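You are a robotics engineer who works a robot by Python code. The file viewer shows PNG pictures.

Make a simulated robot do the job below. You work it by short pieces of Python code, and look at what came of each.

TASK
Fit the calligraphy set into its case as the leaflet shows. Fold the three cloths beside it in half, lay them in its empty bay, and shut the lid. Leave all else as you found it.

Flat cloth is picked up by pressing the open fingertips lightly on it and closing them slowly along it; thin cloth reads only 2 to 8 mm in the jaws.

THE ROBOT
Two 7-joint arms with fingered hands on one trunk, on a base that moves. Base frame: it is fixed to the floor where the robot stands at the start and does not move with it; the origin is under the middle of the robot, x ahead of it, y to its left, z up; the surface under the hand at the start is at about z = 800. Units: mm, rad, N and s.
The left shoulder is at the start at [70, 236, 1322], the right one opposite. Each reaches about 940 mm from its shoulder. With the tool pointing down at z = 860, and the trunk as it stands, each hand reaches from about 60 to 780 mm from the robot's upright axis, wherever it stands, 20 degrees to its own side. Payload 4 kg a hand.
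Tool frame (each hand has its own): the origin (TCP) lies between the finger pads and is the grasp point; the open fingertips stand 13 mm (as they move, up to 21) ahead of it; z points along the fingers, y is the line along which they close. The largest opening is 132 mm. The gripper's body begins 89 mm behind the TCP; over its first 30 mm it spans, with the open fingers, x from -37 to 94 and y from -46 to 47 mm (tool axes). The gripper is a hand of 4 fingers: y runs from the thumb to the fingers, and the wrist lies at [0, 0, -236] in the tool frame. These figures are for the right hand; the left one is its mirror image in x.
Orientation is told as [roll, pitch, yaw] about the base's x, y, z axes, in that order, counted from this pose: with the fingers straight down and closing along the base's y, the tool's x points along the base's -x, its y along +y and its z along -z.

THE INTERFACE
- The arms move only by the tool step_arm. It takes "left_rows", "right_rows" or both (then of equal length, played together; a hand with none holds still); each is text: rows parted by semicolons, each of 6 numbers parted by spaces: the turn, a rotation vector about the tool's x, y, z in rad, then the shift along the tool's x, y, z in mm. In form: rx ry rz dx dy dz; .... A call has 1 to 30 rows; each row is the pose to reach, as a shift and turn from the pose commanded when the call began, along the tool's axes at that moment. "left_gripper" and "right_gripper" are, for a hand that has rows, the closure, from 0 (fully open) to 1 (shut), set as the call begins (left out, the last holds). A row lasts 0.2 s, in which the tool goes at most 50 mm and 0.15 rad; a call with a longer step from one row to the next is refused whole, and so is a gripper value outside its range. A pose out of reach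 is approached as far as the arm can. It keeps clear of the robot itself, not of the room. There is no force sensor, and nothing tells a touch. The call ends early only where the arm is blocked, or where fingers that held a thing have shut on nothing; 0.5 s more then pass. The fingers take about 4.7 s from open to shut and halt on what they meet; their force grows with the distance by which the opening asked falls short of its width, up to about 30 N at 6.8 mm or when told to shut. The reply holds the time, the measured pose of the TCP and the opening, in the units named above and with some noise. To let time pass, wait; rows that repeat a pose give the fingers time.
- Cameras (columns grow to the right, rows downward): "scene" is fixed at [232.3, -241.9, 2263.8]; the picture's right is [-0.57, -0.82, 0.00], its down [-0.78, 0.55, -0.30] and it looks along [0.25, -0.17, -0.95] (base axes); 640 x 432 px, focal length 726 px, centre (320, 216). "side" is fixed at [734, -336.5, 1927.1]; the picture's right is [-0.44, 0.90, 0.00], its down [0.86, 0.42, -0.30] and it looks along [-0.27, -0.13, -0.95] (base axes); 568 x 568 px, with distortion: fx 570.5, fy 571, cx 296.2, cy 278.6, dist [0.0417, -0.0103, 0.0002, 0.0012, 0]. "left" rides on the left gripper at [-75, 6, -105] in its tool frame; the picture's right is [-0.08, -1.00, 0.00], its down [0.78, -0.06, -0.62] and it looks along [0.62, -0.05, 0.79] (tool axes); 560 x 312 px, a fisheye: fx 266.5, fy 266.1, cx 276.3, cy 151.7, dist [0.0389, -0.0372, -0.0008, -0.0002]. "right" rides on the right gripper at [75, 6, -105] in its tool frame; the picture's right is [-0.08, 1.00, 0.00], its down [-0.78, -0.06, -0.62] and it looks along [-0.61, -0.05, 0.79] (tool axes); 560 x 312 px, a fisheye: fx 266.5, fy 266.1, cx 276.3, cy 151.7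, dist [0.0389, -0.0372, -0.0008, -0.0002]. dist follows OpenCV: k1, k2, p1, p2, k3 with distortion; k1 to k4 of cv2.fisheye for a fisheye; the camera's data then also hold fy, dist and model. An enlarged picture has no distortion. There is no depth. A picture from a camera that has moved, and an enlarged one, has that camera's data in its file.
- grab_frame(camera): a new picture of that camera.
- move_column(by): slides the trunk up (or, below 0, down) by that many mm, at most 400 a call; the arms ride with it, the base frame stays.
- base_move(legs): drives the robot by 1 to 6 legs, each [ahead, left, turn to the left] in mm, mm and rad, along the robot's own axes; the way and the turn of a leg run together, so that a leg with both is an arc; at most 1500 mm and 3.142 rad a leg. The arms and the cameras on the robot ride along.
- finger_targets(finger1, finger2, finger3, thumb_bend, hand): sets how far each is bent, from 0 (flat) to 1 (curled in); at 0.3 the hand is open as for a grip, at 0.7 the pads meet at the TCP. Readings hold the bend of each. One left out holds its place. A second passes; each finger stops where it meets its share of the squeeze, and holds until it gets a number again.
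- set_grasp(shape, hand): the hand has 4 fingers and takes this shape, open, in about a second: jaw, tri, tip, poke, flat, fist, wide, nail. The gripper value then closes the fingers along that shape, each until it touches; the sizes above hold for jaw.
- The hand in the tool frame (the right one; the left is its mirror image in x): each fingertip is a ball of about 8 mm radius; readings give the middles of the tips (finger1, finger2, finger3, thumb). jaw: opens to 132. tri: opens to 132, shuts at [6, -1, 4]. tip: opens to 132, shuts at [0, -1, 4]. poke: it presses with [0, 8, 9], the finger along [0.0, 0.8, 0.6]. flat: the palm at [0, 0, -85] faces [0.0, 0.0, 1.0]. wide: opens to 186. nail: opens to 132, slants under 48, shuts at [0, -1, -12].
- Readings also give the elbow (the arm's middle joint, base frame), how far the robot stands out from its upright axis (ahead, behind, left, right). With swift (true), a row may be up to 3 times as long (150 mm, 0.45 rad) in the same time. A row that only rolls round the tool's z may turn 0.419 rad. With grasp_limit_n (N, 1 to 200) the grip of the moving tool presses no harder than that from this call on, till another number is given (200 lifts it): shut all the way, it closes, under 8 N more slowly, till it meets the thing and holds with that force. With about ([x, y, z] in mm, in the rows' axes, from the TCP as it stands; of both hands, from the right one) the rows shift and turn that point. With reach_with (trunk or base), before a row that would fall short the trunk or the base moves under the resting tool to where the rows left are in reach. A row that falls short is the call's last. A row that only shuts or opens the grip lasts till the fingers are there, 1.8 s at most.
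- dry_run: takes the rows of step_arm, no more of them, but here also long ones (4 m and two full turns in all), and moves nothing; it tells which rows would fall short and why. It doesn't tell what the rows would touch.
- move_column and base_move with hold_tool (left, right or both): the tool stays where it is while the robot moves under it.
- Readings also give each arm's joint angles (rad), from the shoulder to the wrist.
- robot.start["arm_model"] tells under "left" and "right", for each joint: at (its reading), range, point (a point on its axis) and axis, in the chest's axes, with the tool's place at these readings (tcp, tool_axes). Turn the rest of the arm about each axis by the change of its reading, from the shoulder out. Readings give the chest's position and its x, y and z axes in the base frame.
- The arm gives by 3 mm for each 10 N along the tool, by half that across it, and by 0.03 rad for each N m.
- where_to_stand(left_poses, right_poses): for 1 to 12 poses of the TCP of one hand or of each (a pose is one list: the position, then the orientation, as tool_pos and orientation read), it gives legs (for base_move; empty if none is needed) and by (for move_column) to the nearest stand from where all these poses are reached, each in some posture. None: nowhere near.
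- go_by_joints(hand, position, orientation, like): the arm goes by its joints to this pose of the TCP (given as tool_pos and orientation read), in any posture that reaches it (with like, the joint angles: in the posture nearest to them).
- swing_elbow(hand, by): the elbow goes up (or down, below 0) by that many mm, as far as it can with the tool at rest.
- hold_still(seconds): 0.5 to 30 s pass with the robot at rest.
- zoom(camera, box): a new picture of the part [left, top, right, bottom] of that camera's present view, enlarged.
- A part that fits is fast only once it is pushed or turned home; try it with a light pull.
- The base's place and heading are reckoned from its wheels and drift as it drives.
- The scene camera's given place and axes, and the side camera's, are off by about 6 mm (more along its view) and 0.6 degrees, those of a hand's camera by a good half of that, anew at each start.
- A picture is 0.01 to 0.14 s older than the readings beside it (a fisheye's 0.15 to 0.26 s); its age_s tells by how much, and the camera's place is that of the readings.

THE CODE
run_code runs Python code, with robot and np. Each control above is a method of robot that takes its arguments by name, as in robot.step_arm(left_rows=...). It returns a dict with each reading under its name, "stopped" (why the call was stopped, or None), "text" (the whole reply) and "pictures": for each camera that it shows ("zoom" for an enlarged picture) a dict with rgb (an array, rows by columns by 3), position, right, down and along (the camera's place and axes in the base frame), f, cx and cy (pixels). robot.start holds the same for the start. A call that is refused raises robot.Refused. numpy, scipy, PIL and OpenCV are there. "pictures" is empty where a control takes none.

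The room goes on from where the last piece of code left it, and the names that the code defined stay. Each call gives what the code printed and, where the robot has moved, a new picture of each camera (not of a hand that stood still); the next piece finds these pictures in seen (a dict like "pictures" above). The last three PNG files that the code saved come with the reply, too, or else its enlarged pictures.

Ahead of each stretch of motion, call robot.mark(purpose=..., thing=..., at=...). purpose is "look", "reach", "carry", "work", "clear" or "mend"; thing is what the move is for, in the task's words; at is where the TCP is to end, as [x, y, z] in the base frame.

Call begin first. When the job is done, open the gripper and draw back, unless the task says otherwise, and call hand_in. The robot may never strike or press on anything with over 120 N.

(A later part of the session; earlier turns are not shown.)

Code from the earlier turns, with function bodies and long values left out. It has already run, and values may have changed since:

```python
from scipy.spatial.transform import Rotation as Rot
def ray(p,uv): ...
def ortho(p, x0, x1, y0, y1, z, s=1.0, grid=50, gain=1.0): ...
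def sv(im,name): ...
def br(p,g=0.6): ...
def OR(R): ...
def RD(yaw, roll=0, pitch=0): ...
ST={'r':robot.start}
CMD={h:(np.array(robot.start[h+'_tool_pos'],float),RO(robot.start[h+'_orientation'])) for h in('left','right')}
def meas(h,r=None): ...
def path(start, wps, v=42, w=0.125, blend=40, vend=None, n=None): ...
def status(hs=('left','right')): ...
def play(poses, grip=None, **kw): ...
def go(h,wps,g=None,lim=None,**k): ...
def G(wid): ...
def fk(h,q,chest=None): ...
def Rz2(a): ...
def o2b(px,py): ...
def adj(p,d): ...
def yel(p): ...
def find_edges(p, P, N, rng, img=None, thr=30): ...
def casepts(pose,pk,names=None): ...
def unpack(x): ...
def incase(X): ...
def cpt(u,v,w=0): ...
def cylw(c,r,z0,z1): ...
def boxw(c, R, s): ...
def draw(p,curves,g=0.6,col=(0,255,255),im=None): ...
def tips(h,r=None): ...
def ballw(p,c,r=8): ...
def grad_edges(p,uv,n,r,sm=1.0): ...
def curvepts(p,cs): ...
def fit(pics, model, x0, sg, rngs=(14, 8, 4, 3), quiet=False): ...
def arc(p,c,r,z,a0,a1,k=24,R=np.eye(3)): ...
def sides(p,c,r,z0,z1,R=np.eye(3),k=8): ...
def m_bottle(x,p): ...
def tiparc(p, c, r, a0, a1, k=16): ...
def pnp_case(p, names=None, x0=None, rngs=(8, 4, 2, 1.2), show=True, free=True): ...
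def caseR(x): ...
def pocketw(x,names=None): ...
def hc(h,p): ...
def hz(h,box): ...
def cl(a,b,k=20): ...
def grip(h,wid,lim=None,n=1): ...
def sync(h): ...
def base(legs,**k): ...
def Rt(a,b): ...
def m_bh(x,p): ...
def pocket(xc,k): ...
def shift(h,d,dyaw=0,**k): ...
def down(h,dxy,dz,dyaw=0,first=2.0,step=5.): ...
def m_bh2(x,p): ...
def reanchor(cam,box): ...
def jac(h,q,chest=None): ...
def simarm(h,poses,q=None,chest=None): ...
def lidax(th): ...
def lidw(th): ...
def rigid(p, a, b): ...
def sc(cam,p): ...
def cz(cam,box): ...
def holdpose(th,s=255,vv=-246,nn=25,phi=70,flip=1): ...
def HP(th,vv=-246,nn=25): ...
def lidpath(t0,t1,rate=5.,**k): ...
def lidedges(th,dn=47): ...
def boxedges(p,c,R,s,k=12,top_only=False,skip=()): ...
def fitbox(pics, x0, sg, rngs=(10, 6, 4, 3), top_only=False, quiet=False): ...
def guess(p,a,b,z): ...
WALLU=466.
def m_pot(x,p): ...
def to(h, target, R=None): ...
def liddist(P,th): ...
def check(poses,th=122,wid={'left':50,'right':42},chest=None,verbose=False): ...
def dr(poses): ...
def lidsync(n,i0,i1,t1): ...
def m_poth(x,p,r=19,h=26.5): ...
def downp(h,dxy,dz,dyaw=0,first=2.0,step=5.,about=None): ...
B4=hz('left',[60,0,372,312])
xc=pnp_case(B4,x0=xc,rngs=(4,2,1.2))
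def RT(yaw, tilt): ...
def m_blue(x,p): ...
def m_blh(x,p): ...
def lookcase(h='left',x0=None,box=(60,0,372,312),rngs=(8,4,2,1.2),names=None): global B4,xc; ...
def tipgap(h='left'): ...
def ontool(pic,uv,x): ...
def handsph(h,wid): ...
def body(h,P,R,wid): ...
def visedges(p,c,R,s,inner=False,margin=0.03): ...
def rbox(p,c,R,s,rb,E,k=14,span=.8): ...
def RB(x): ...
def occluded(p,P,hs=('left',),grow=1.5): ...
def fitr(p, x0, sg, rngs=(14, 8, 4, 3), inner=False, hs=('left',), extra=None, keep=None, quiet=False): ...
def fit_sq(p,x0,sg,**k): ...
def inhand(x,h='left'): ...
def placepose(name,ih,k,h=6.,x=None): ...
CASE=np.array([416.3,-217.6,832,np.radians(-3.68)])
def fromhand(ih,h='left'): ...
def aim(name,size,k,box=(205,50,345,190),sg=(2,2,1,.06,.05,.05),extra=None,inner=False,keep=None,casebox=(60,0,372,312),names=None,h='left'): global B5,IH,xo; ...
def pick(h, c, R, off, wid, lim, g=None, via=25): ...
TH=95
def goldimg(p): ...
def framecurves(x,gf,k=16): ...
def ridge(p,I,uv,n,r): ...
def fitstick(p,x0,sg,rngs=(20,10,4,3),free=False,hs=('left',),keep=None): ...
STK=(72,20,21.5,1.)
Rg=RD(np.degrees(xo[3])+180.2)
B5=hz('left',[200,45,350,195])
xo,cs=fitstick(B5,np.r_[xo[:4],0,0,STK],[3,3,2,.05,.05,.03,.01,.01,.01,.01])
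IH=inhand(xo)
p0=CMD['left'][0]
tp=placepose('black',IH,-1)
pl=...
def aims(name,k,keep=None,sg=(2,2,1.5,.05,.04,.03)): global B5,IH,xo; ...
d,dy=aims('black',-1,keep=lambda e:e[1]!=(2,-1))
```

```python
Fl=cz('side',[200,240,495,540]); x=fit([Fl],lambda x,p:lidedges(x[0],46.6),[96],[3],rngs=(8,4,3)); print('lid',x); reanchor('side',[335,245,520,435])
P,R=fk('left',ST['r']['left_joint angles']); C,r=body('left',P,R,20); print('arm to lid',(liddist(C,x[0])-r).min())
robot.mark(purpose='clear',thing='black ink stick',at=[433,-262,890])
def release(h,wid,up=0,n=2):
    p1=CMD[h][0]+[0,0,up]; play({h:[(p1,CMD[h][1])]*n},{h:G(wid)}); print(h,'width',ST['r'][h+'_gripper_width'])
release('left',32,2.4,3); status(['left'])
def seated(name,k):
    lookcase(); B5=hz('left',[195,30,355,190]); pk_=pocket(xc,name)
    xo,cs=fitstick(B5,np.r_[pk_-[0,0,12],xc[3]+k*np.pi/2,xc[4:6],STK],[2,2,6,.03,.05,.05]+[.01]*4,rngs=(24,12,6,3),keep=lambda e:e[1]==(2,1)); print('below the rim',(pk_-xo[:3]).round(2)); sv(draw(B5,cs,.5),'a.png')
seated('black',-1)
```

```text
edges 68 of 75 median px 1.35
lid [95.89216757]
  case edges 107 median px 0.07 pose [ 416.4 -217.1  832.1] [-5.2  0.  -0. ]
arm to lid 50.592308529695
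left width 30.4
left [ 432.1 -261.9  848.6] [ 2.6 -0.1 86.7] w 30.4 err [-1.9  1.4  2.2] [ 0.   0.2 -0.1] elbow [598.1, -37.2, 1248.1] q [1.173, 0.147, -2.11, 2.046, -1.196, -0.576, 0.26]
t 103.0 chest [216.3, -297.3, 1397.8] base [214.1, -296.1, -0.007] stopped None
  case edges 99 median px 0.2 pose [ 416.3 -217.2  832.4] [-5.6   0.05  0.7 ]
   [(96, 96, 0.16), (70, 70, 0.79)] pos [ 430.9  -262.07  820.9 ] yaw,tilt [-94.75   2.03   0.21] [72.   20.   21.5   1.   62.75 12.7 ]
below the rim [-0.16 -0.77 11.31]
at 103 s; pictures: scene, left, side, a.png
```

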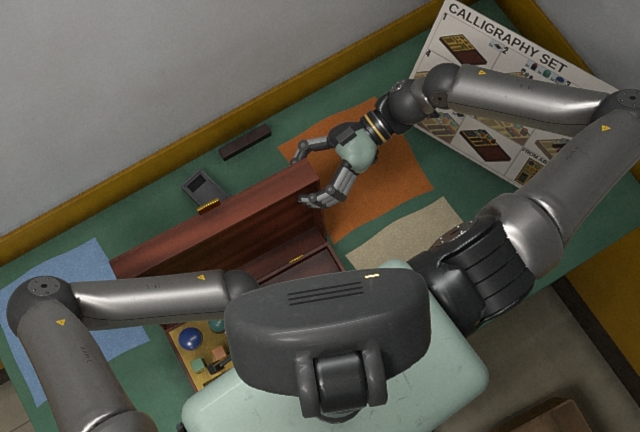

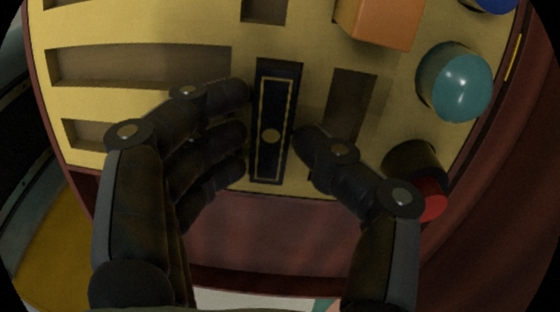

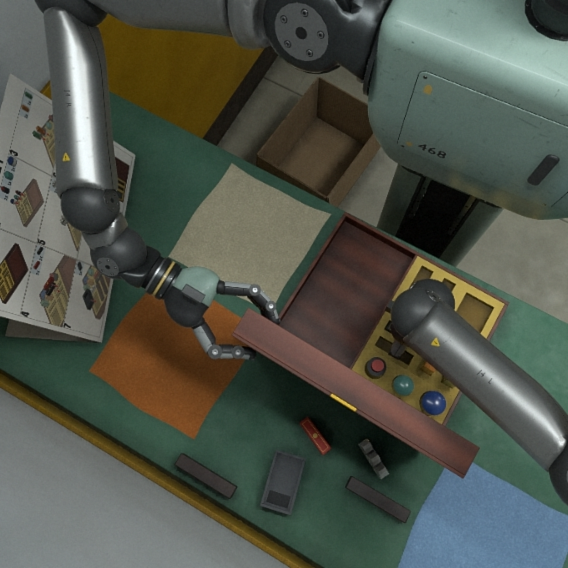

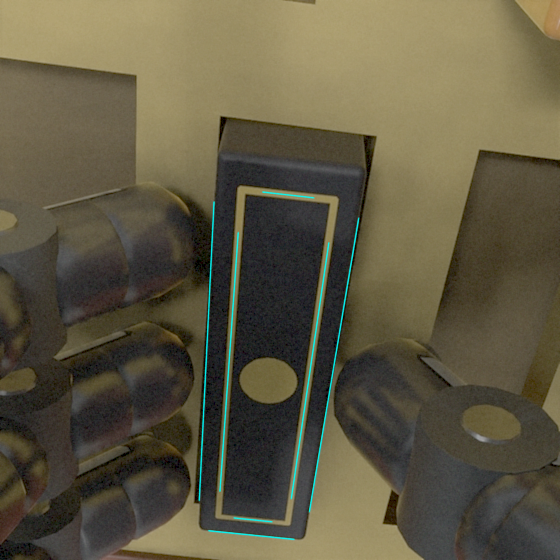

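```python
sync('left'); p0=CMD['left'][0]
go('left',[(p0+[-2,0,42],None),((420,-110,892),None)],blend=20); status()
def recase(th0=None):
    global CASE,TH
    p=cz('side',[335,245,520,435]); x=pnp_case(p,rngs=(12,6,3,1.2),free=False); CASE=np.r_[x[:2],832,x[3]]
    Fl=cz('side',[200,240,495,540]); x=fit([Fl],lambda x,p:lidedges(x[0],46.6),[th0 or TH],[3],rngs=(12,6,3)); TH=float(x[0]); print('lid',TH); return Fl
Fl=recase(97); sv(draw(Fl,lidw(TH)),'a.png')
H,a,v,n=lidax(TH); print('right hand on the lid',(meas('right')[0]-H)@np.stack([a,v,n],1),ST['r']['right_fingertips'])
print('front corners',cpt(-146,-268).round(),cpt(-146,101).round())
```

```text
left [ 421.8 -109.5  890.4] [ 2.6 -0.1 86.7] w 32.5 err [ 1.8  0.5 -1.6] [ 0.   0.2 -0.1] elbow [553.0, 137.1, 1296.0] q [1.274, 0.679, -2.203, 2.389, -1.122, -0.7, -0.012]
right [ 596.9 -474.  1075.2] [ 17.1 -69.1  70.3] w 42.4 err [-0.9  1.   1.8] [-0.   0.  -0.1] elbow [329.1, -866.9, 1317.9] q [0.311, 1.372, -0.796, 2.025, -0.572, 0.688, -0.827]
t 105.7 chest [216.6, -296.1, 1397.4] base [214.1, -296.1, -0.007] stopped None
  case edges 365 median px 0.11 pose [ 416.6 -216.7  832.1] [-5.86 -0.   -0.  ]
  edges 75 of 75 median px 0.18
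lid 97.16841054619394
right hand on the lid [ 247.62135558 -237.60024027   27.93466118] [[23.4, 29.0, 5.3], [0.0, 28.8, 4.5], [-22.7, 29.4, 4.5], [0.2, -31.3, 4.2]]
front corners [ 244. -468.  832.] [ 282. -101.  832.]
at 106 s; pictures: scene, left, side, a.png
```

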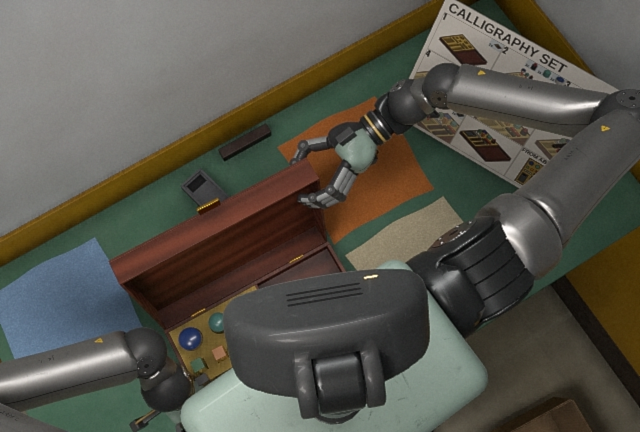

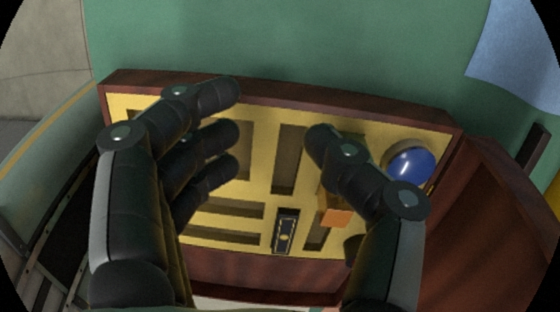

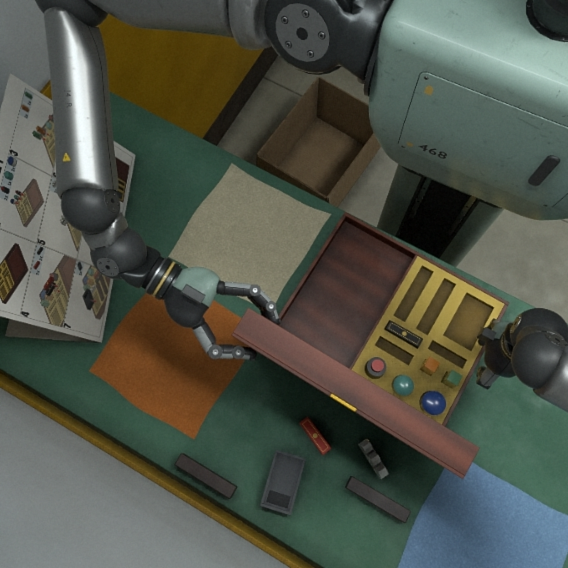

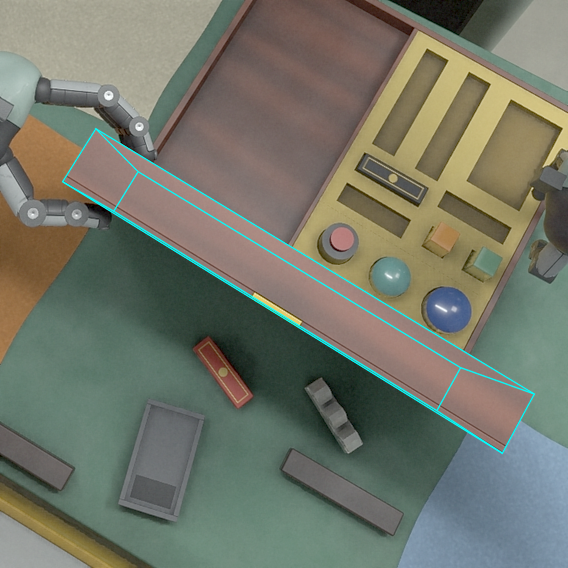

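```python
TAB=np.array([416.3,-217.6,832,np.radians(-3.68)])
def lidsync(n,i0,i1,t1):
    t0=TH; s=np.clip((np.arange(n)+1-i0)/(i1-i0),0,1); s=s*s*(3-2*s); ths=t0+(t1-t0)*s
    p0,Ra=CMD['right']; H,a,v,nn=lidax(t0); o=[]
    for t in ths:
        Q=Rot.from_rotvec(v*np.radians(t-t0)).as_matrix(); o.append((H+Q@(p0-H),Q@Ra))
    return o,ths
def check(poses,th=122,wid={'left':50,'right':42},chest=None,verbose=False):
    n=max(len(v) for v in poses.values()); B={}
    ths=np.broadcast_to(th,(n,)) if np.ndim(th)==0 else list(th)+[th[-1]]*(n-len(th))
    for h in('left','right'):
        ps=poses.get(h,[CMD[h]]); ps=ps+[ps[-1]]*(n-len(ps)); o=simarm(h,ps,chest=chest)
        B[h]=[body(h,P,ps[i][1],wid[h]) for i,(q,P,e) in enumerate(o)]
        if h in poses:
            L=np.array([liddist(C,ths[i])-r for i,(C,r) in enumerate(B[h])]); la=L[:,:30].min(1); lh=L[:,30:].min(1)
            wall=[(WALLU-((C-TAB[:3])@Rz2(TAB[3]))[:,0]-r).min() for C,r in B[h]]
            print(h,'rows',n,'ik err %.1f'%max(e for _,_,e in o),'lid: arm %.0f (row %d) hand %.0f (row %d)'%(la.min(),la.argmin(),lh.min(),lh.argmin()),'wall %.0f'%min(wall),'elbow',o[-1][1][3].round(),'q',o[-1][0].round(2))
            if verbose and (h=='left' or verbose>1): print(' arm',la.round().astype(int),'\n hand',lh.round().astype(int))
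    d=[(np.linalg.norm(a[0][:,None]-b[0][None],axis=2)-a[1][:,None]-b[1][None]).min() for a,b in zip(B['left'],B['right'])]
    print('arm to arm %.0f'%min(d))
sync('left')
pl=path(CMD['left'],[((480,-28,893),None),((712,-34,890),RD(75)),((712,-300,880),RD(63)),((685,-330,866),RD(63))],blend=28)
pr,ths=lidsync(len(pl),2,12,81)
ext=pl+path(pl[-1],[((679,-332,818),None)])
check({'left':ext,'right':pr},ths,{'left':34,'right':42},verbose=True); dr({'left':ext,'right':pr})
```

```text
left rows 21 ik err 0.1 lid: arm 62 (row 5) hand 17 (row 20) wall 113 elbow [ 609. -103. 1281.] q [ 1.27 -0.04 -2.06  1.2  -1.02 -0.12 -0.75]
 arm [ 95 101 109  89  67  62  65  82 105  99  89  89  92  96 100  98  86  77
  74  67  64] 
 hand [98 95 96 77 62 62 68 75 86 67 45 43 46 49 53 51 39 31 27 20 17]
right rows 21 ik err 0.3 lid: arm 77 (row 3) hand 2 (row 0) wall 207 elbow [ 301. -878. 1393.] q [ 0.1   1.62 -0.9   2.26 -0.16  0.58 -1.07]
arm to arm 133
every row is in reach
at 106 s; pictures: scene, side
```

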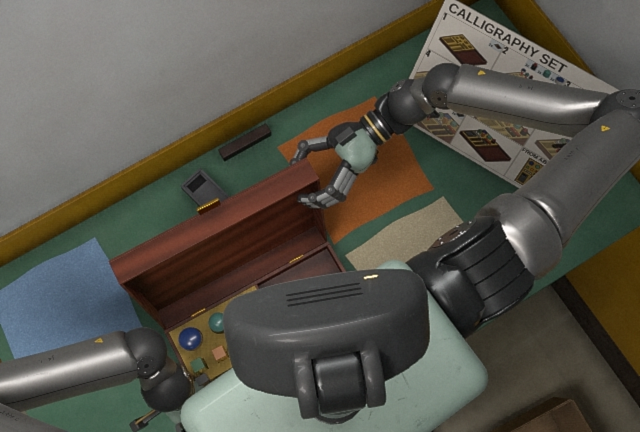

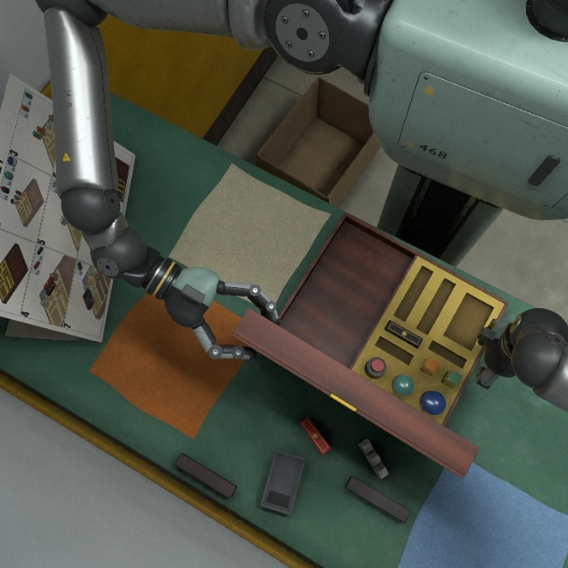

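```python
robot.mark(purpose='reach',thing='red ink stick',at=[679,-333,818])
play({'left':pl,'right':pr},{'left':G(36)}); TH=81; status(['left'])
B1=hz('left',[195,30,345,180])
xo,cs=fitstick(B1,np.r_[678.5,-334.6,796.5,np.radians(63),0,0,STK],[5,5,3,.1,.005,.005,.01,.01,.01,.01],rngs=(20,10,6,4,3)); sv(draw(B1,cs),'a.png')
p=cz('side',[335,245,520,435]); pnp_case(p,rngs=(12,6,3,1.2),free=False)
```

```text
left [ 684.6 -330.9  865.3] [ 0.   0.2 63. ] w 35.9 err [-0.4 -0.9 -0.7] [-0.2  0.1 -0. ] elbow [618.0, -81.0, 1301.0] q [1.321, 0.028, -1.946, 1.332, -1.138, -0.155, -0.721]
t 110.4 chest [217.1, -297.6, 1397.7] base [214.1, -296.1, -0.007] stopped None
   [(96, 96, 0.07), (112, 112, 0.09)] pos [ 677.29 -336.46  795.36] yaw,tilt [ 6.283e+01  3.000e-02 -8.000e-02] [72.   20.   21.5   1.   62.75 12.7 ]
  case edges 200 median px 0.1 pose [ 416.3 -216.6  831.2] [-5.87 -0.   -0.  ]
at 110 s; pictures: scene, right, left, side, a.png
```

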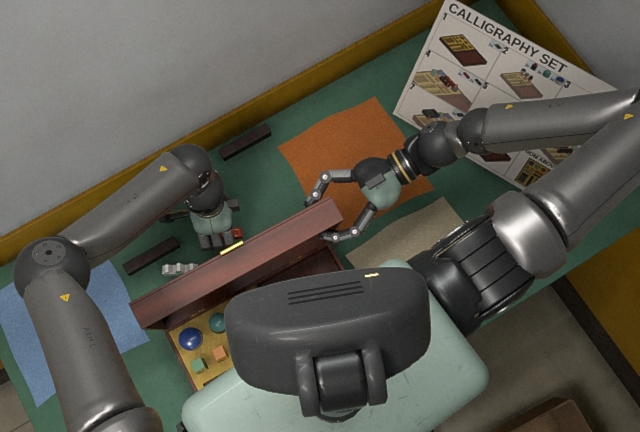

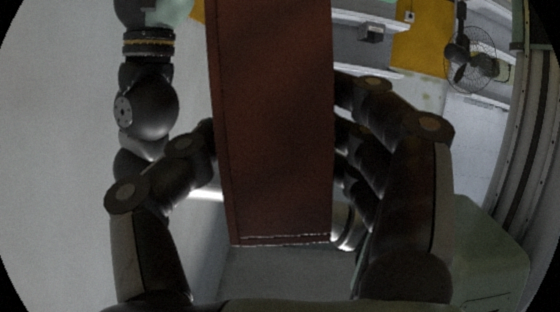

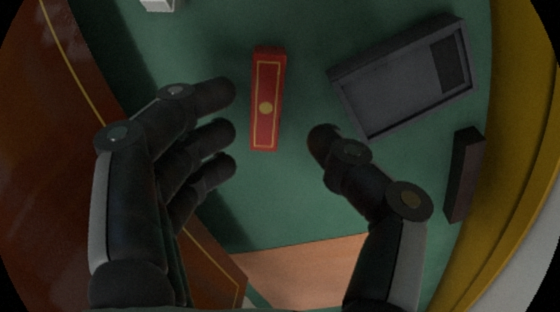

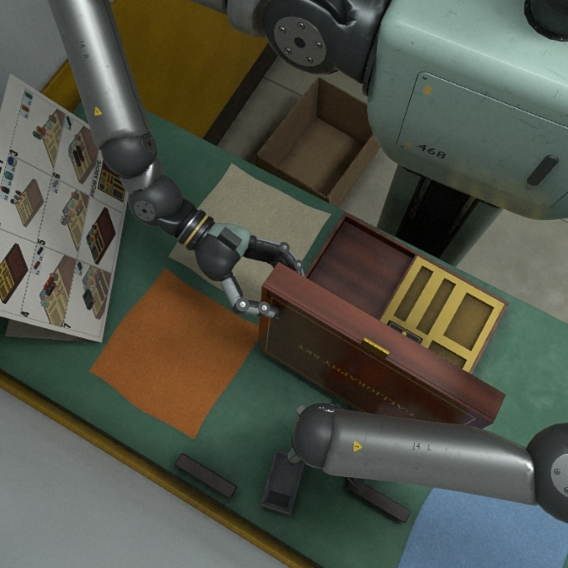

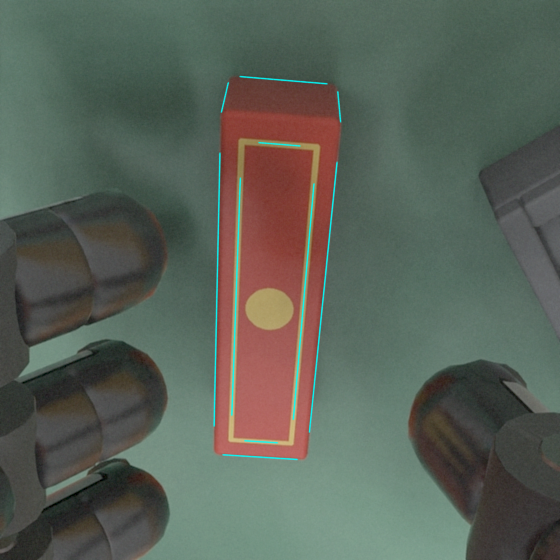

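```python
Rg=RD(np.degrees(xo[3])+0.1); pick('left',xo[:3],Rg,[1,1,23.3],10,10)
B5=hz('left',[195,40,355,200])
xo,cs=fitstick(B5,np.r_[xo[:4],0,0,STK],[3,3,2,.05,.05,.03,.01,.01,.01,.01]); sv(draw(B5,cs),'b.png'); IH=inhand(xo); print(IH[0].round(2))
sync('left'); p0=CMD['left'][0]; tp=placepose('red',IH,1); print(tp[0].round(1),np.degrees(OR(tp[1])).round(1))
pl=path(CMD['left'],[(p0+[10,6,52],None),((712,-280,885),None),((712,-26,892),RD(75)),((485,-26,897),tp[1]),((432,-110,900),None),((432,-250,898),None),(tp[0]+[0,0,20],None),tp],blend=25)
pr,ths=lidsync(len(pl),7,16,96)
ext=pl+path(pl[-1],[(tp[0]-[0,0,12],None)])
check({'left':ext,'right':pr},ths,{'left':20,'right':42},verbose=True); dr({'left':ext,'right':pr})
```

```text
left width 18.2 tips [[-22.7, 15.6, 5.6], [-0.1, 15.0, 4.4], [22.9, 15.2, 5.2], [0.4, -16.8, 2.6]] t 113.3
left [ 677.6 -336.1  819.3] [ 0.   0.2 63. ] w 18.2 err [-1.4 -1.  -0.1] [-0.2  0.1  0. ] elbow [607.0, -96.9, 1271.9] q [1.237, -0.021, -1.995, 1.215, -1.066, -0.175, -0.775]
t 113.3 chest [216.9, -297.7, 1397.7] base [214.1, -296.1, -0.007] stopped None
   [(81, 81, 0.07), (81, 81, 0.27)] pos [ 677.49 -336.34  795.96] yaw,tilt [64.48 -0.67 -1.84] [72.   20.01 21.5   1.   62.75 12.7 ]
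[ 1.700e-01 -1.000e-02  2.335e+01]
[ 468.3 -265.9  861.3] [ 1.9  0.5 82.6]
left rows 26 ik err 0.2 lid: arm 32 (row 25) hand 26 (row 0) wall 115 elbow [ 595.  -18. 1245.] q [ 1.15  0.21 -2.02  1.98 -1.22 -0.55  0.06]
 arm [ 70  83  97  99  95  92  88  93 108 108  82  70  67  78 102 107  93  90
  90  86  82  69  48  38  35  32] 
 hand [ 26  39  53  55  51  48  44  55  80  95  80  70  66  68  87  94  89  94
  97 111 115  93  70  65  63  60]
right rows 26 ik err 0.2 lid: arm 77 (row 14) hand 2 (row 14) wall 212 elbow [ 328. -868. 1319.] q [ 0.29  1.38 -0.79  2.03 -0.56  0.69 -0.85]
arm to arm 131
every row is in reach
at 113 s; pictures: scene, left, side, b.png
```

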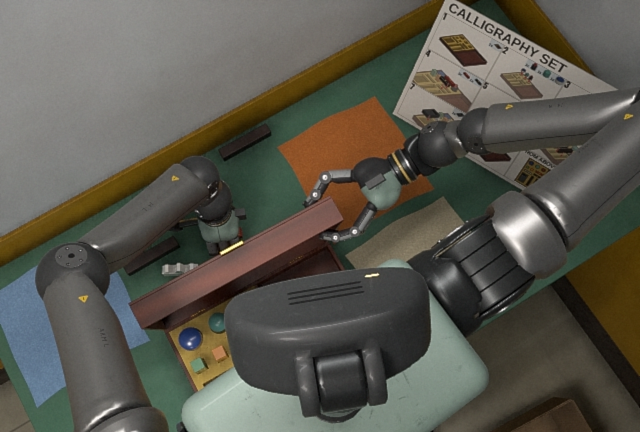

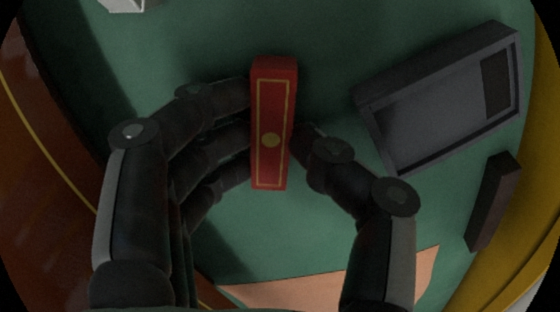

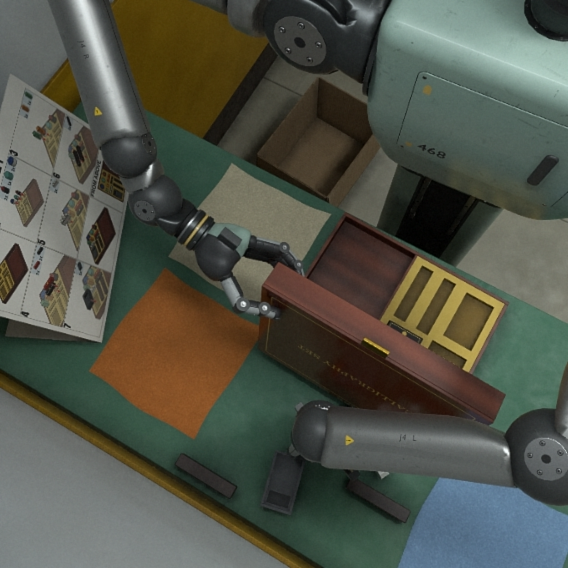

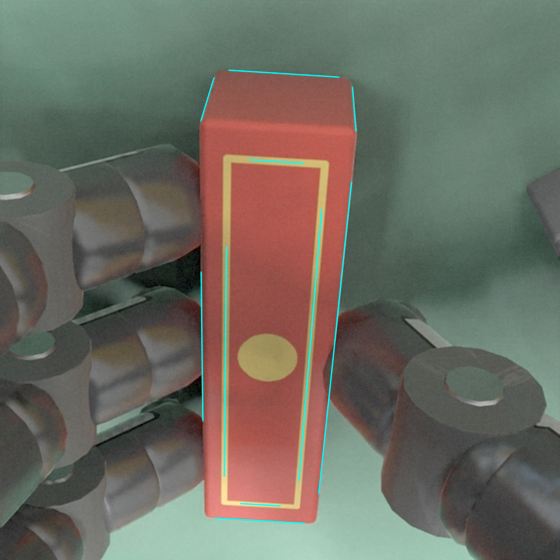

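```python
pl=path(CMD['left'],[(p0+[10,6,52],None),((712,-280,885),None),((712,-26,892),RD(75)),((485,-26,897),tp[1]),((432,-110,902),None),((434,-268,900),None),(tp[0]+[0,0,20],None),tp],blend=25)
pr,ths=lidsync(len(pl),7,16,96)
robot.mark(purpose='carry',thing='red ink stick',at=[468,-266,850])
play({'left':pl,'right':pr}); TH=96; status(['left'])
def tipgap(h='left'):
    T=tips(h); return float((T[:,2]-np.array([7.6,7.6,7.6,9])).min()-xc[2]-3.4)
d,dy=aims('red',1); sv(draw(B4,pocketw(xc)),'b.png')
```

```text
left [ 469.  -265.1  861.5] [ 2.   0.7 82.4] w 18.2 err [0.7 0.8 0.2] [-0.2  0.1 -0.3] elbow [609.0, -29.0, 1276.0] q [1.257, 0.169, -2.098, 2.03, -1.152, -0.501, 0.126]
t 119.2 chest [216.6, -297.4, 1398.2] base [214.1, -296.1, -0.007] stopped None
  case edges 102 median px 0.13 pose [ 416.5 -217.5  832.3] [-5.77 -0.05  0.58]
   [(77, 77, 0.08), (79, 79, 0.32)] pos [ 468.04 -265.72  838.01] yaw,tilt [83.39 -0.27  0.83] [72.   20.   21.5   1.   62.75 12.7 ]
in tool [ 0.46  0.05 23.51] to pocket [-0.55 -1.19 -6.21] yaw 0.84 tilt [-0.22  0.26] tip gap 12.9
at 119 s; pictures: scene, right, left, side, a.png, b.png
```

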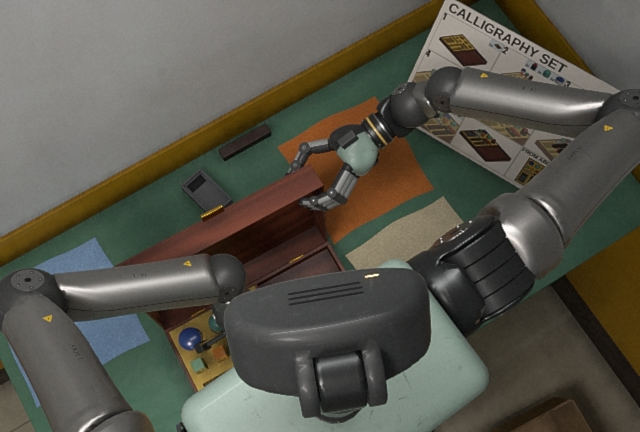

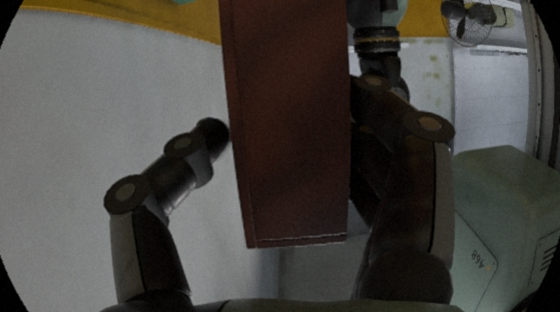

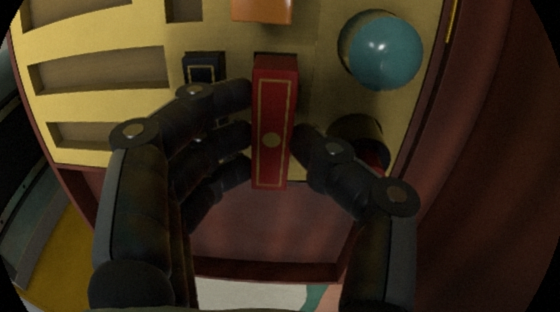

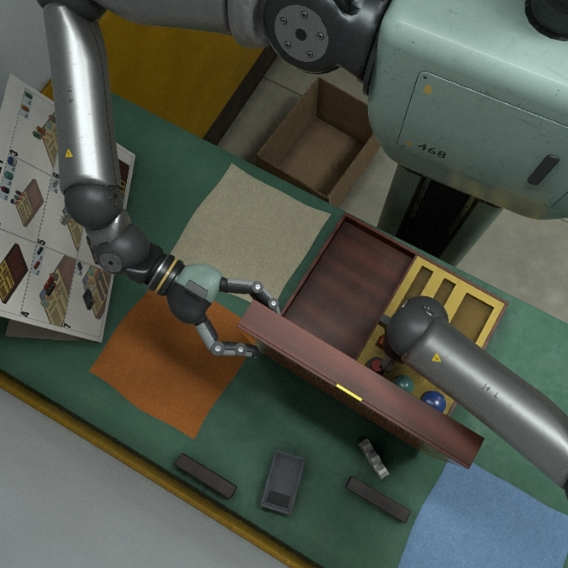

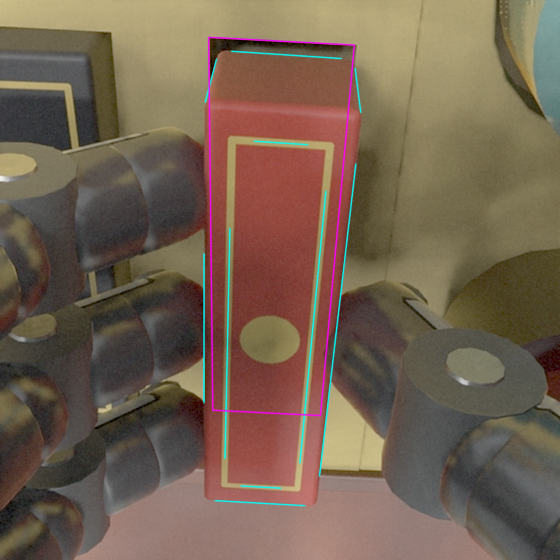

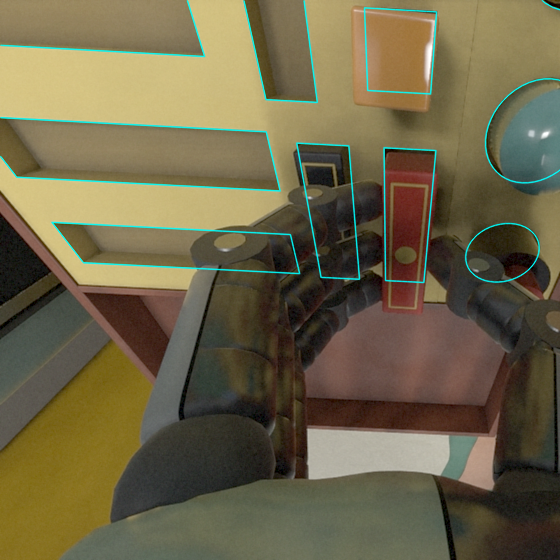

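```python
play({'left':downp('left',(-0.5,-1.2),9.8,dyaw=dy,first=2,step=4)}); status(['left'])
d,dy=aims('red',1,keep=lambda e:e[1]!=(2,-1))
ok=abs(d[0])<1.1 and abs(d[1])<1.3 and d[2]>1.5
if ok:
    robot.mark(purpose='clear',thing='red ink stick',at=[469,-266,900])
    p1,R1=CMD['left']; play({'left':[(p1,R1),(p1+[0.3,0,0.3],R1),(p1+[0.8,0,1.5],R1),(p1+[1,0,2.5],R1)]},{'left':G(25)}); status(['left']); seated('red',1)
```

```text
left [ 469.3 -266.6  852.1] [ 2.1  0.7 83.4] w 18.2 err [1.5 0.5 0.6] [-0.2  0.2 -0.1] elbow [606.0, -29.9, 1269.0] q [1.236, 0.168, -2.105, 2.0, -1.136, -0.51, 0.117]
t 120.2 chest [216.7, -297.1, 1398.2] base [214.1, -296.1, -0.007] stopped None
  case edges 98 median px 0.13 pose [ 416.9 -217.1  830.7] [-5.7  -0.14  0.59]
   [(78, 78, 0.13), (65, 65, 0.26)] pos [ 468.28 -266.95  828.61] yaw,tilt [84.43 -0.17  0.5 ] [72.   20.   21.5   1.   62.75 12.7 ]
in tool [ 0.18  0.11 23.51] to pocket [-0.36  0.57  1.72] yaw -0.13 tilt [-0.03 -0.09] tip gap 5.1
left [ 469.7 -266.4  854.4] [ 2.1  0.7 83.3] w 24.4 err [0.9 0.7 0.4] [-0.2  0.2 -0.2] elbow [607.0, -28.9, 1271.1] q [1.241, 0.169, -2.103, 2.005, -1.141, -0.506, 0.12]
t 122.3 chest [216.6, -297.2, 1398.2] base [214.1, -296.1, -0.007] stopped None
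  case edges 97 median px 0.15 pose [ 417.  -216.9  832.3] [-5.75 -0.16  0.62]
   [(96, 96, 0.16), (62, 62, 0.25)] pos [ 467.99 -267.17  819.85] yaw,tilt [ 8.402e+01  5.800e-01 -3.000e-02] [72.   20.   21.5   1.   62.75 12.7 ]
below the rim [1.000e-02 9.100e-01 1.206e+01]
at 122 s; pictures: scene, left, side, a.png
```

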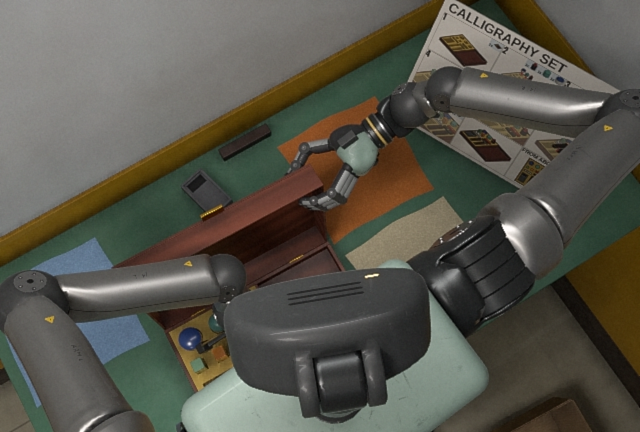

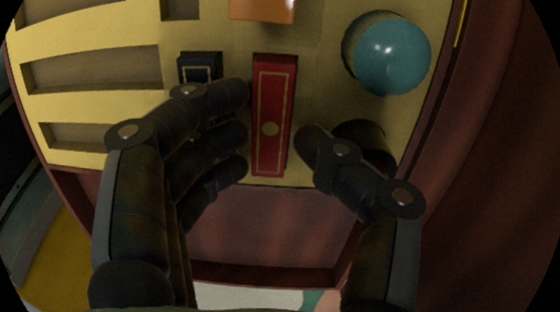

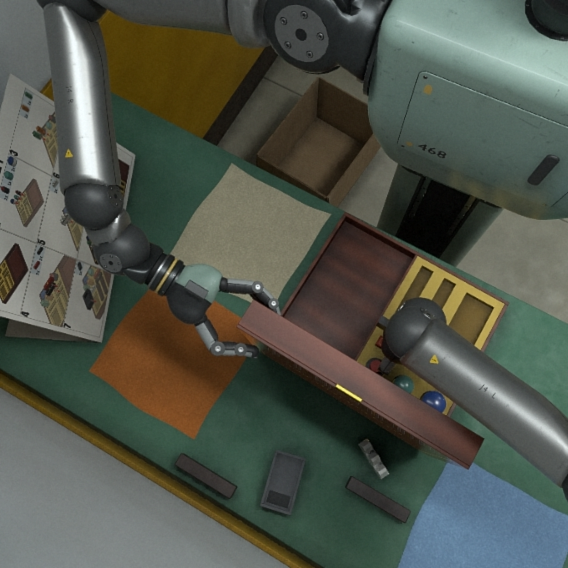

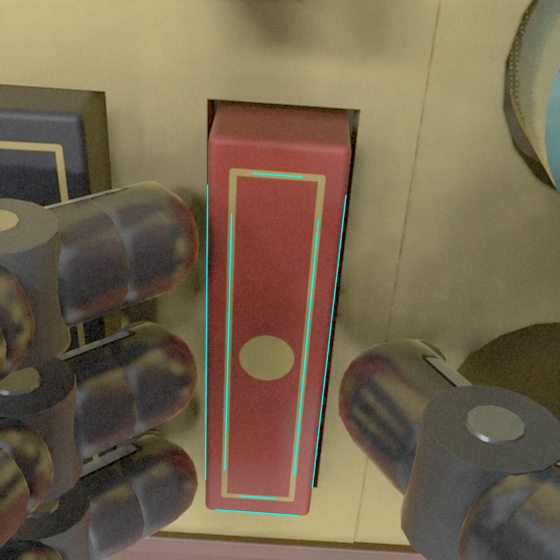

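```python
sync('left'); p0=CMD['left'][0]
pl=path(CMD['left'],[(p0+[-3,0,42],None),((440,-110,900),RD(95)),((485,-20,897),RD(115)),((715,-15,892),RD(180)),((712,-170,888),RD(225)),((676,-220,880),RD(237))],blend=28)
pr,ths=lidsync(len(pl),8,18,82)
ext=pl+path(pl[-1],[((668,-222,820),None)])
check({'left':ext,'right':pr},ths,{'left':34,'right':42},verbose=True); dr({'left':ext,'right':pr})
Zq=cz('side',[352,435,396,483]); sv(br(Zq,.5),'a.png')
```

```text
left rows 31 ik err 0.1 lid: arm 41 (row 30) hand 8 (row 30) wall 113 elbow [ 590.   22. 1254.] q [ 1.15  0.33 -1.84  1.46 -1.13 -0.35  2.11]
 arm [ 50  70  77  83  89  92 103 118 112  95  81  74  76  79  88 104 122 130
 117 104  94  88  86  87  76  63  57  54  48  43  41] 
 hand [ 63  80  89  80  83  90  96 104 104  90  71  52  50  53  63  70  84  93
  66  42  29  35  43  51  46  32  24  21  16  10   8]
right rows 31 ik err 0.2 lid: arm 77 (row 10) hand 2 (row 0) wall 212 elbow [ 302. -879. 1388.] q [ 0.1   1.6  -0.88  2.25 -0.18  0.58 -1.05]
arm to arm 157
every row is in reach
at 122 s; pictures: scene, side, a.png
```

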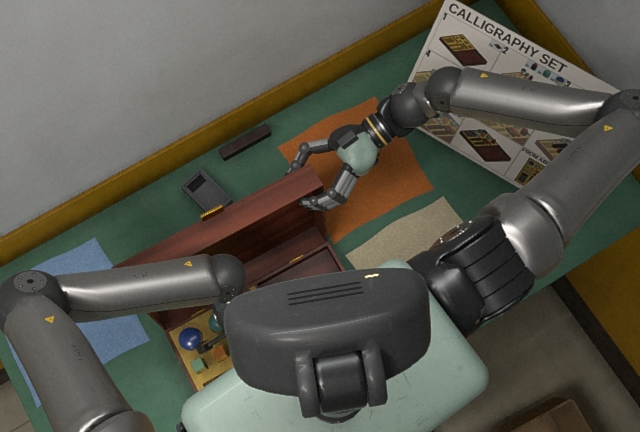

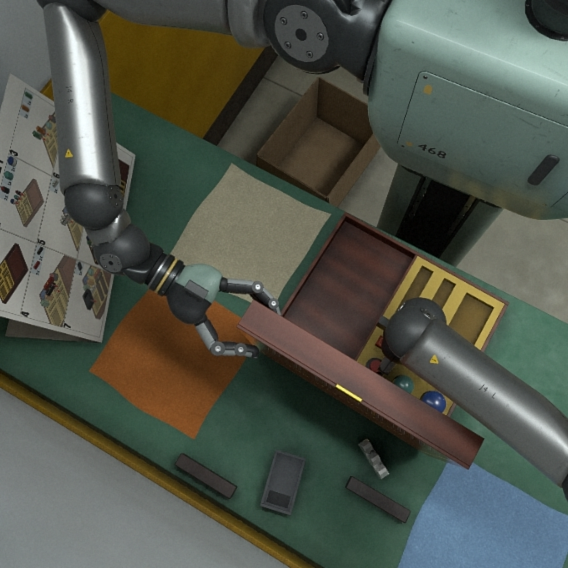

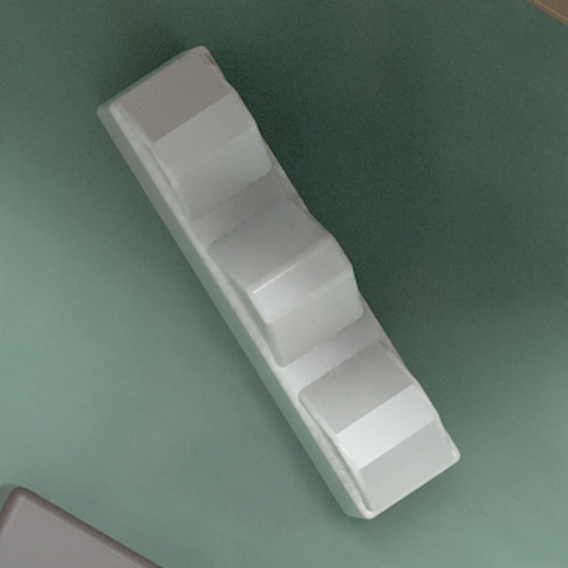

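```python
pr,ths=lidsync(len(pl),9,19,77)
check({'left':ext,'right':pr},ths,{'left':34,'right':42})
robot.mark(purpose='reach',thing='brush rest',at=[668,-222,825])
play({'left':pl,'right':pr},{'left':G(34)}); TH=77; status(['left'])
B1=hz('left',[185,30,335,180]); sv(draw(B1,boxw(np.array([668,-222,796.]),Rz2(np.radians(57.3)),(72,18,18)),.5),'a.png'); sv(br(B1,.5),'b.png')
p=cz('side',[335,245,520,435]); pnp_case(p,rngs=(12,6,3,1.2),free=False)
```

```text
left rows 31 ik err 0.1 lid: arm 50 (row 0) hand 10 (row 30) wall 113 elbow [ 590.   22. 1254.] q [ 1.15  0.33 -1.84  1.46 -1.13 -0.35  2.11]
right rows 31 ik err 0.2 lid: arm 77 (row 10) hand 2 (row 0) wall 212 elbow [ 299. -879. 1406.] q [ 0.05  1.66 -0.94  2.3  -0.07  0.55 -1.16]
arm to arm 157
left [ 675.9 -221.5  879.3] [  -0.3   -0.2 -123.2] w 34.6 err [-0.1 -1.5 -0.7] [-0.   0.4 -0.2] elbow [596.9, 38.0, 1279.0] q [1.222, 0.375, -1.738, 1.59, -1.276, -0.325, 2.187]
t 128.2 chest [216.8, -296.8, 1397.6] base [214.1, -296.1, -0.007] stopped None
  case edges 134 median px 0.08 pose [ 416.6 -216.6  831.8] [-5.84 -0.    0.  ]
at 128 s; pictures: scene, right, left, side, a.png, b.png
```

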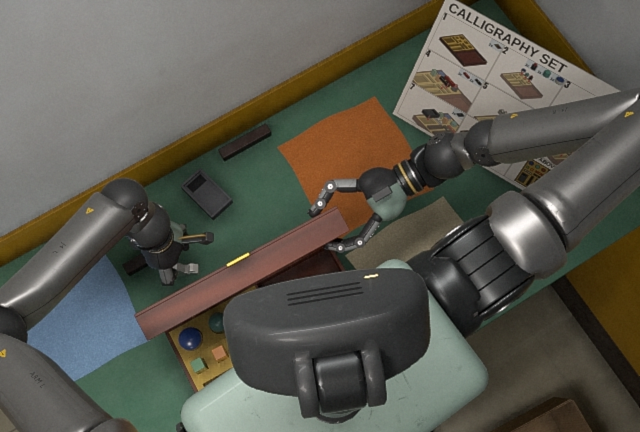

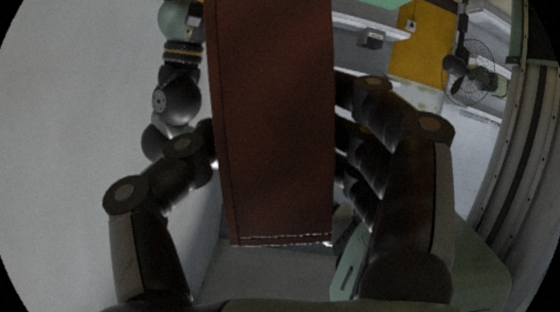

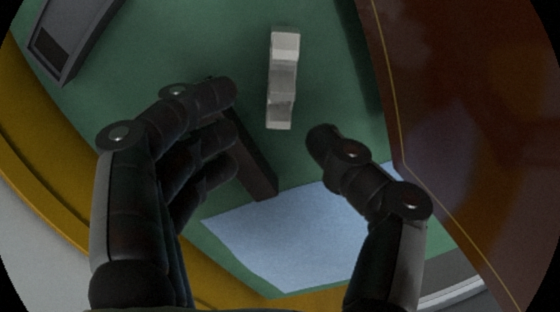

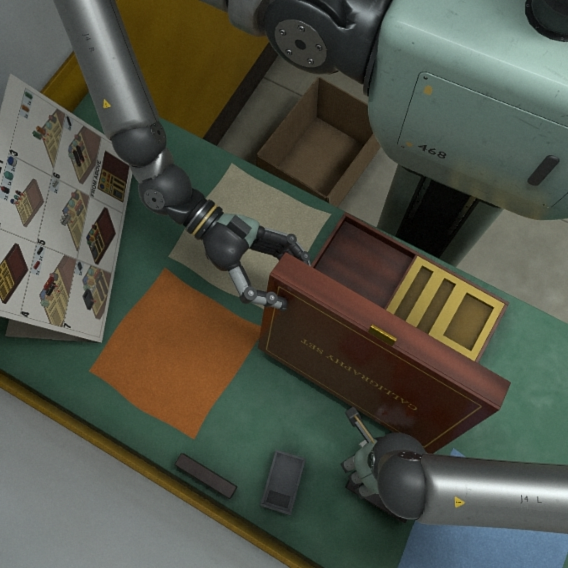

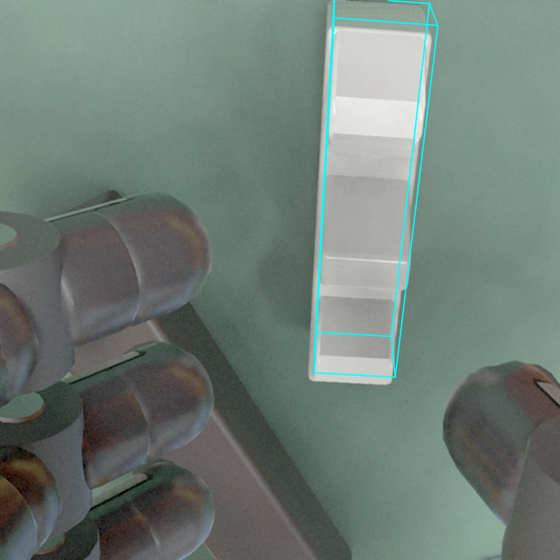

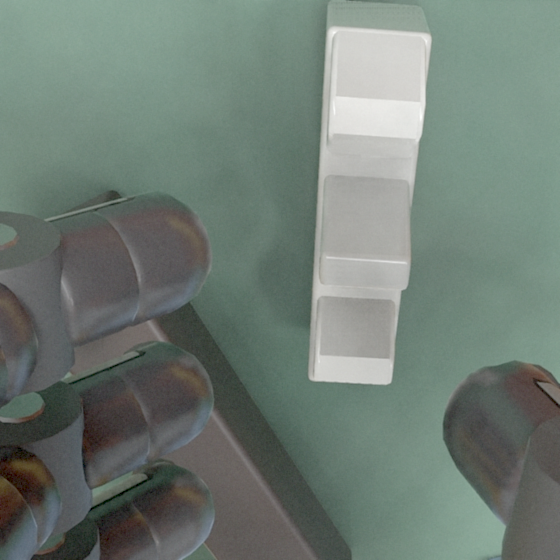

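```python
B1=hz('left',[220,15,345,140])
# rest: x[6]=bar height, 7=peak spacing, 8=half top, 9=side peak height, 10=middle peak height, 11=peak thickness
def restcurves(x,p,near=-1,bottom=True):
    R=RB(x); c=x[:3]; Hb,s,t,h1,h2,T=x[6:12]; o=[]
    def cross(a,z,w): o.append(np.c_[np.full(14,a),np.linspace(-.75,.75,14)*w/2,np.full(14,z)]@R.T+c)
    for a,z in((near*s,h1),(0,h2),(-near*s,h1)): cross(a-t,z,T); cross(a+t,z,T)
    E=[e for e in visedges(p,c,R,[72,18,Hb]) if not(e[0]==(0,-near)) and (bottom or e[1]!=(2,-1))]
    return o,E
def fitrest(p,x0,sg,rngs=(14,8,4,3),near=-1,bottom=True,hs=('left',)):
    x0=np.array(x0,float); _,E=restcurves(x0,p,near,bottom)
    raw=lambda x:restcurves(x,p,near)[0]+rbox(p,x[:3],RB(x),[72,18,x[6]],1.,E)
    M=[~occluded(p,c,hs) for c in raw(x0)]; m=lambda x,p_:[c[k] for c,k in zip(raw(x),M) if k.sum()>=3]
    x=fit([p],m,x0,sg,rngs); print('  pos',x[:3].round(2),np.degrees(x[3:6]).round(2),x[6:].round(2)); return x,m(x,p)
# first guess from hand-picked lines
Bq=hz('left',[185,30,335,180]); ax=Rz2(np.radians(57.3))[:,0]; c0=np.array([669.5,-221.5,795.5])
for n,uv in[('bar top near',(380,29)),('p1a',(378,99)),('p1b',(376,136)),('p2a',(366,258)),('p2b',(364,288)),('p3a',(354,357)),('p3b',(351,383))]:
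    o,d=ray(Bq,uv); print(n,[(z,round(float((o+d*(c0[2]+z-o[2])/d[2]-c0)@ax),1)) for z in(16,20,28,32,36,40)])
sv(br(B1,.5),'a.png'); sv(ortho(Zq,620,710,-270,-175,828,6,5,1.8),'b.png')
```

```text
bar top near [(16, -35.4), (20, -36.2), (28, -37.9), (32, -38.8), (36, -39.6), (40, -40.5)]
p1a [(16, -23.5), (20, -24.6), (28, -26.9), (32, -28.0), (36, -29.1), (40, -30.3)]
p1b [(16, -16.8), (20, -18.1), (28, -20.6), (32, -21.9), (36, -23.2), (40, -24.5)]
p2a [(16, 8.1), (20, 6.2), (28, 2.5), (32, 0.6), (36, -1.2), (40, -3.1)]
p2b [(16, 14.9), (20, 12.8), (28, 8.8), (32, 6.8), (36, 4.8), (40, 2.8)]
p3a [(16, 31.8), (20, 29.4), (28, 24.6), (32, 22.1), (36, 19.7), (40, 17.3)]
p3b [(16, 38.6), (20, 36.1), (28, 30.9), (32, 28.4), (36, 25.8), (40, 23.2)]
at 128 s; pictures: a.png, b.png
```

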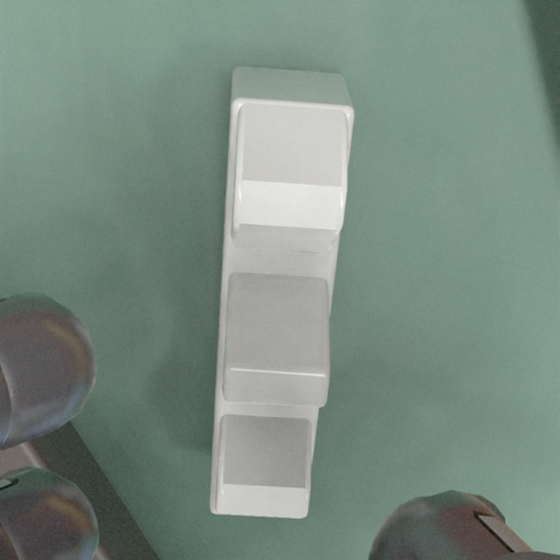

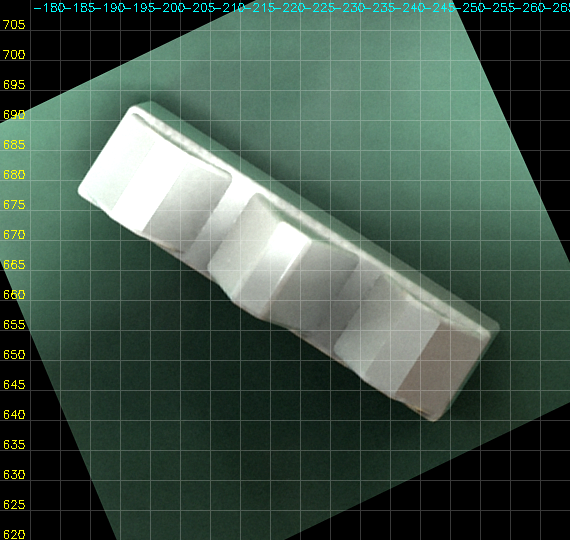

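```python
xo,cs=fitrest(B1,[669.3,-221.3,795.5,np.radians(57.3),0,0,19,25,3.05,32,39.6,16],[3,3,.3,.05,.004,.004,2,.5,.3,2,2,.01],rngs=(6,4,3)); sv(draw(B1,cs,.5),'a.png'); RESTG=xo[6:].copy()
```

```text
edges 163 of 168 median px 0.14
  pos [ 669.17 -222.23  795.52] [57.23 -0.09  0.11] [22.4  24.83  3.02 33.79 41.47 16.  ]
at 128 s; pictures: a.png
```

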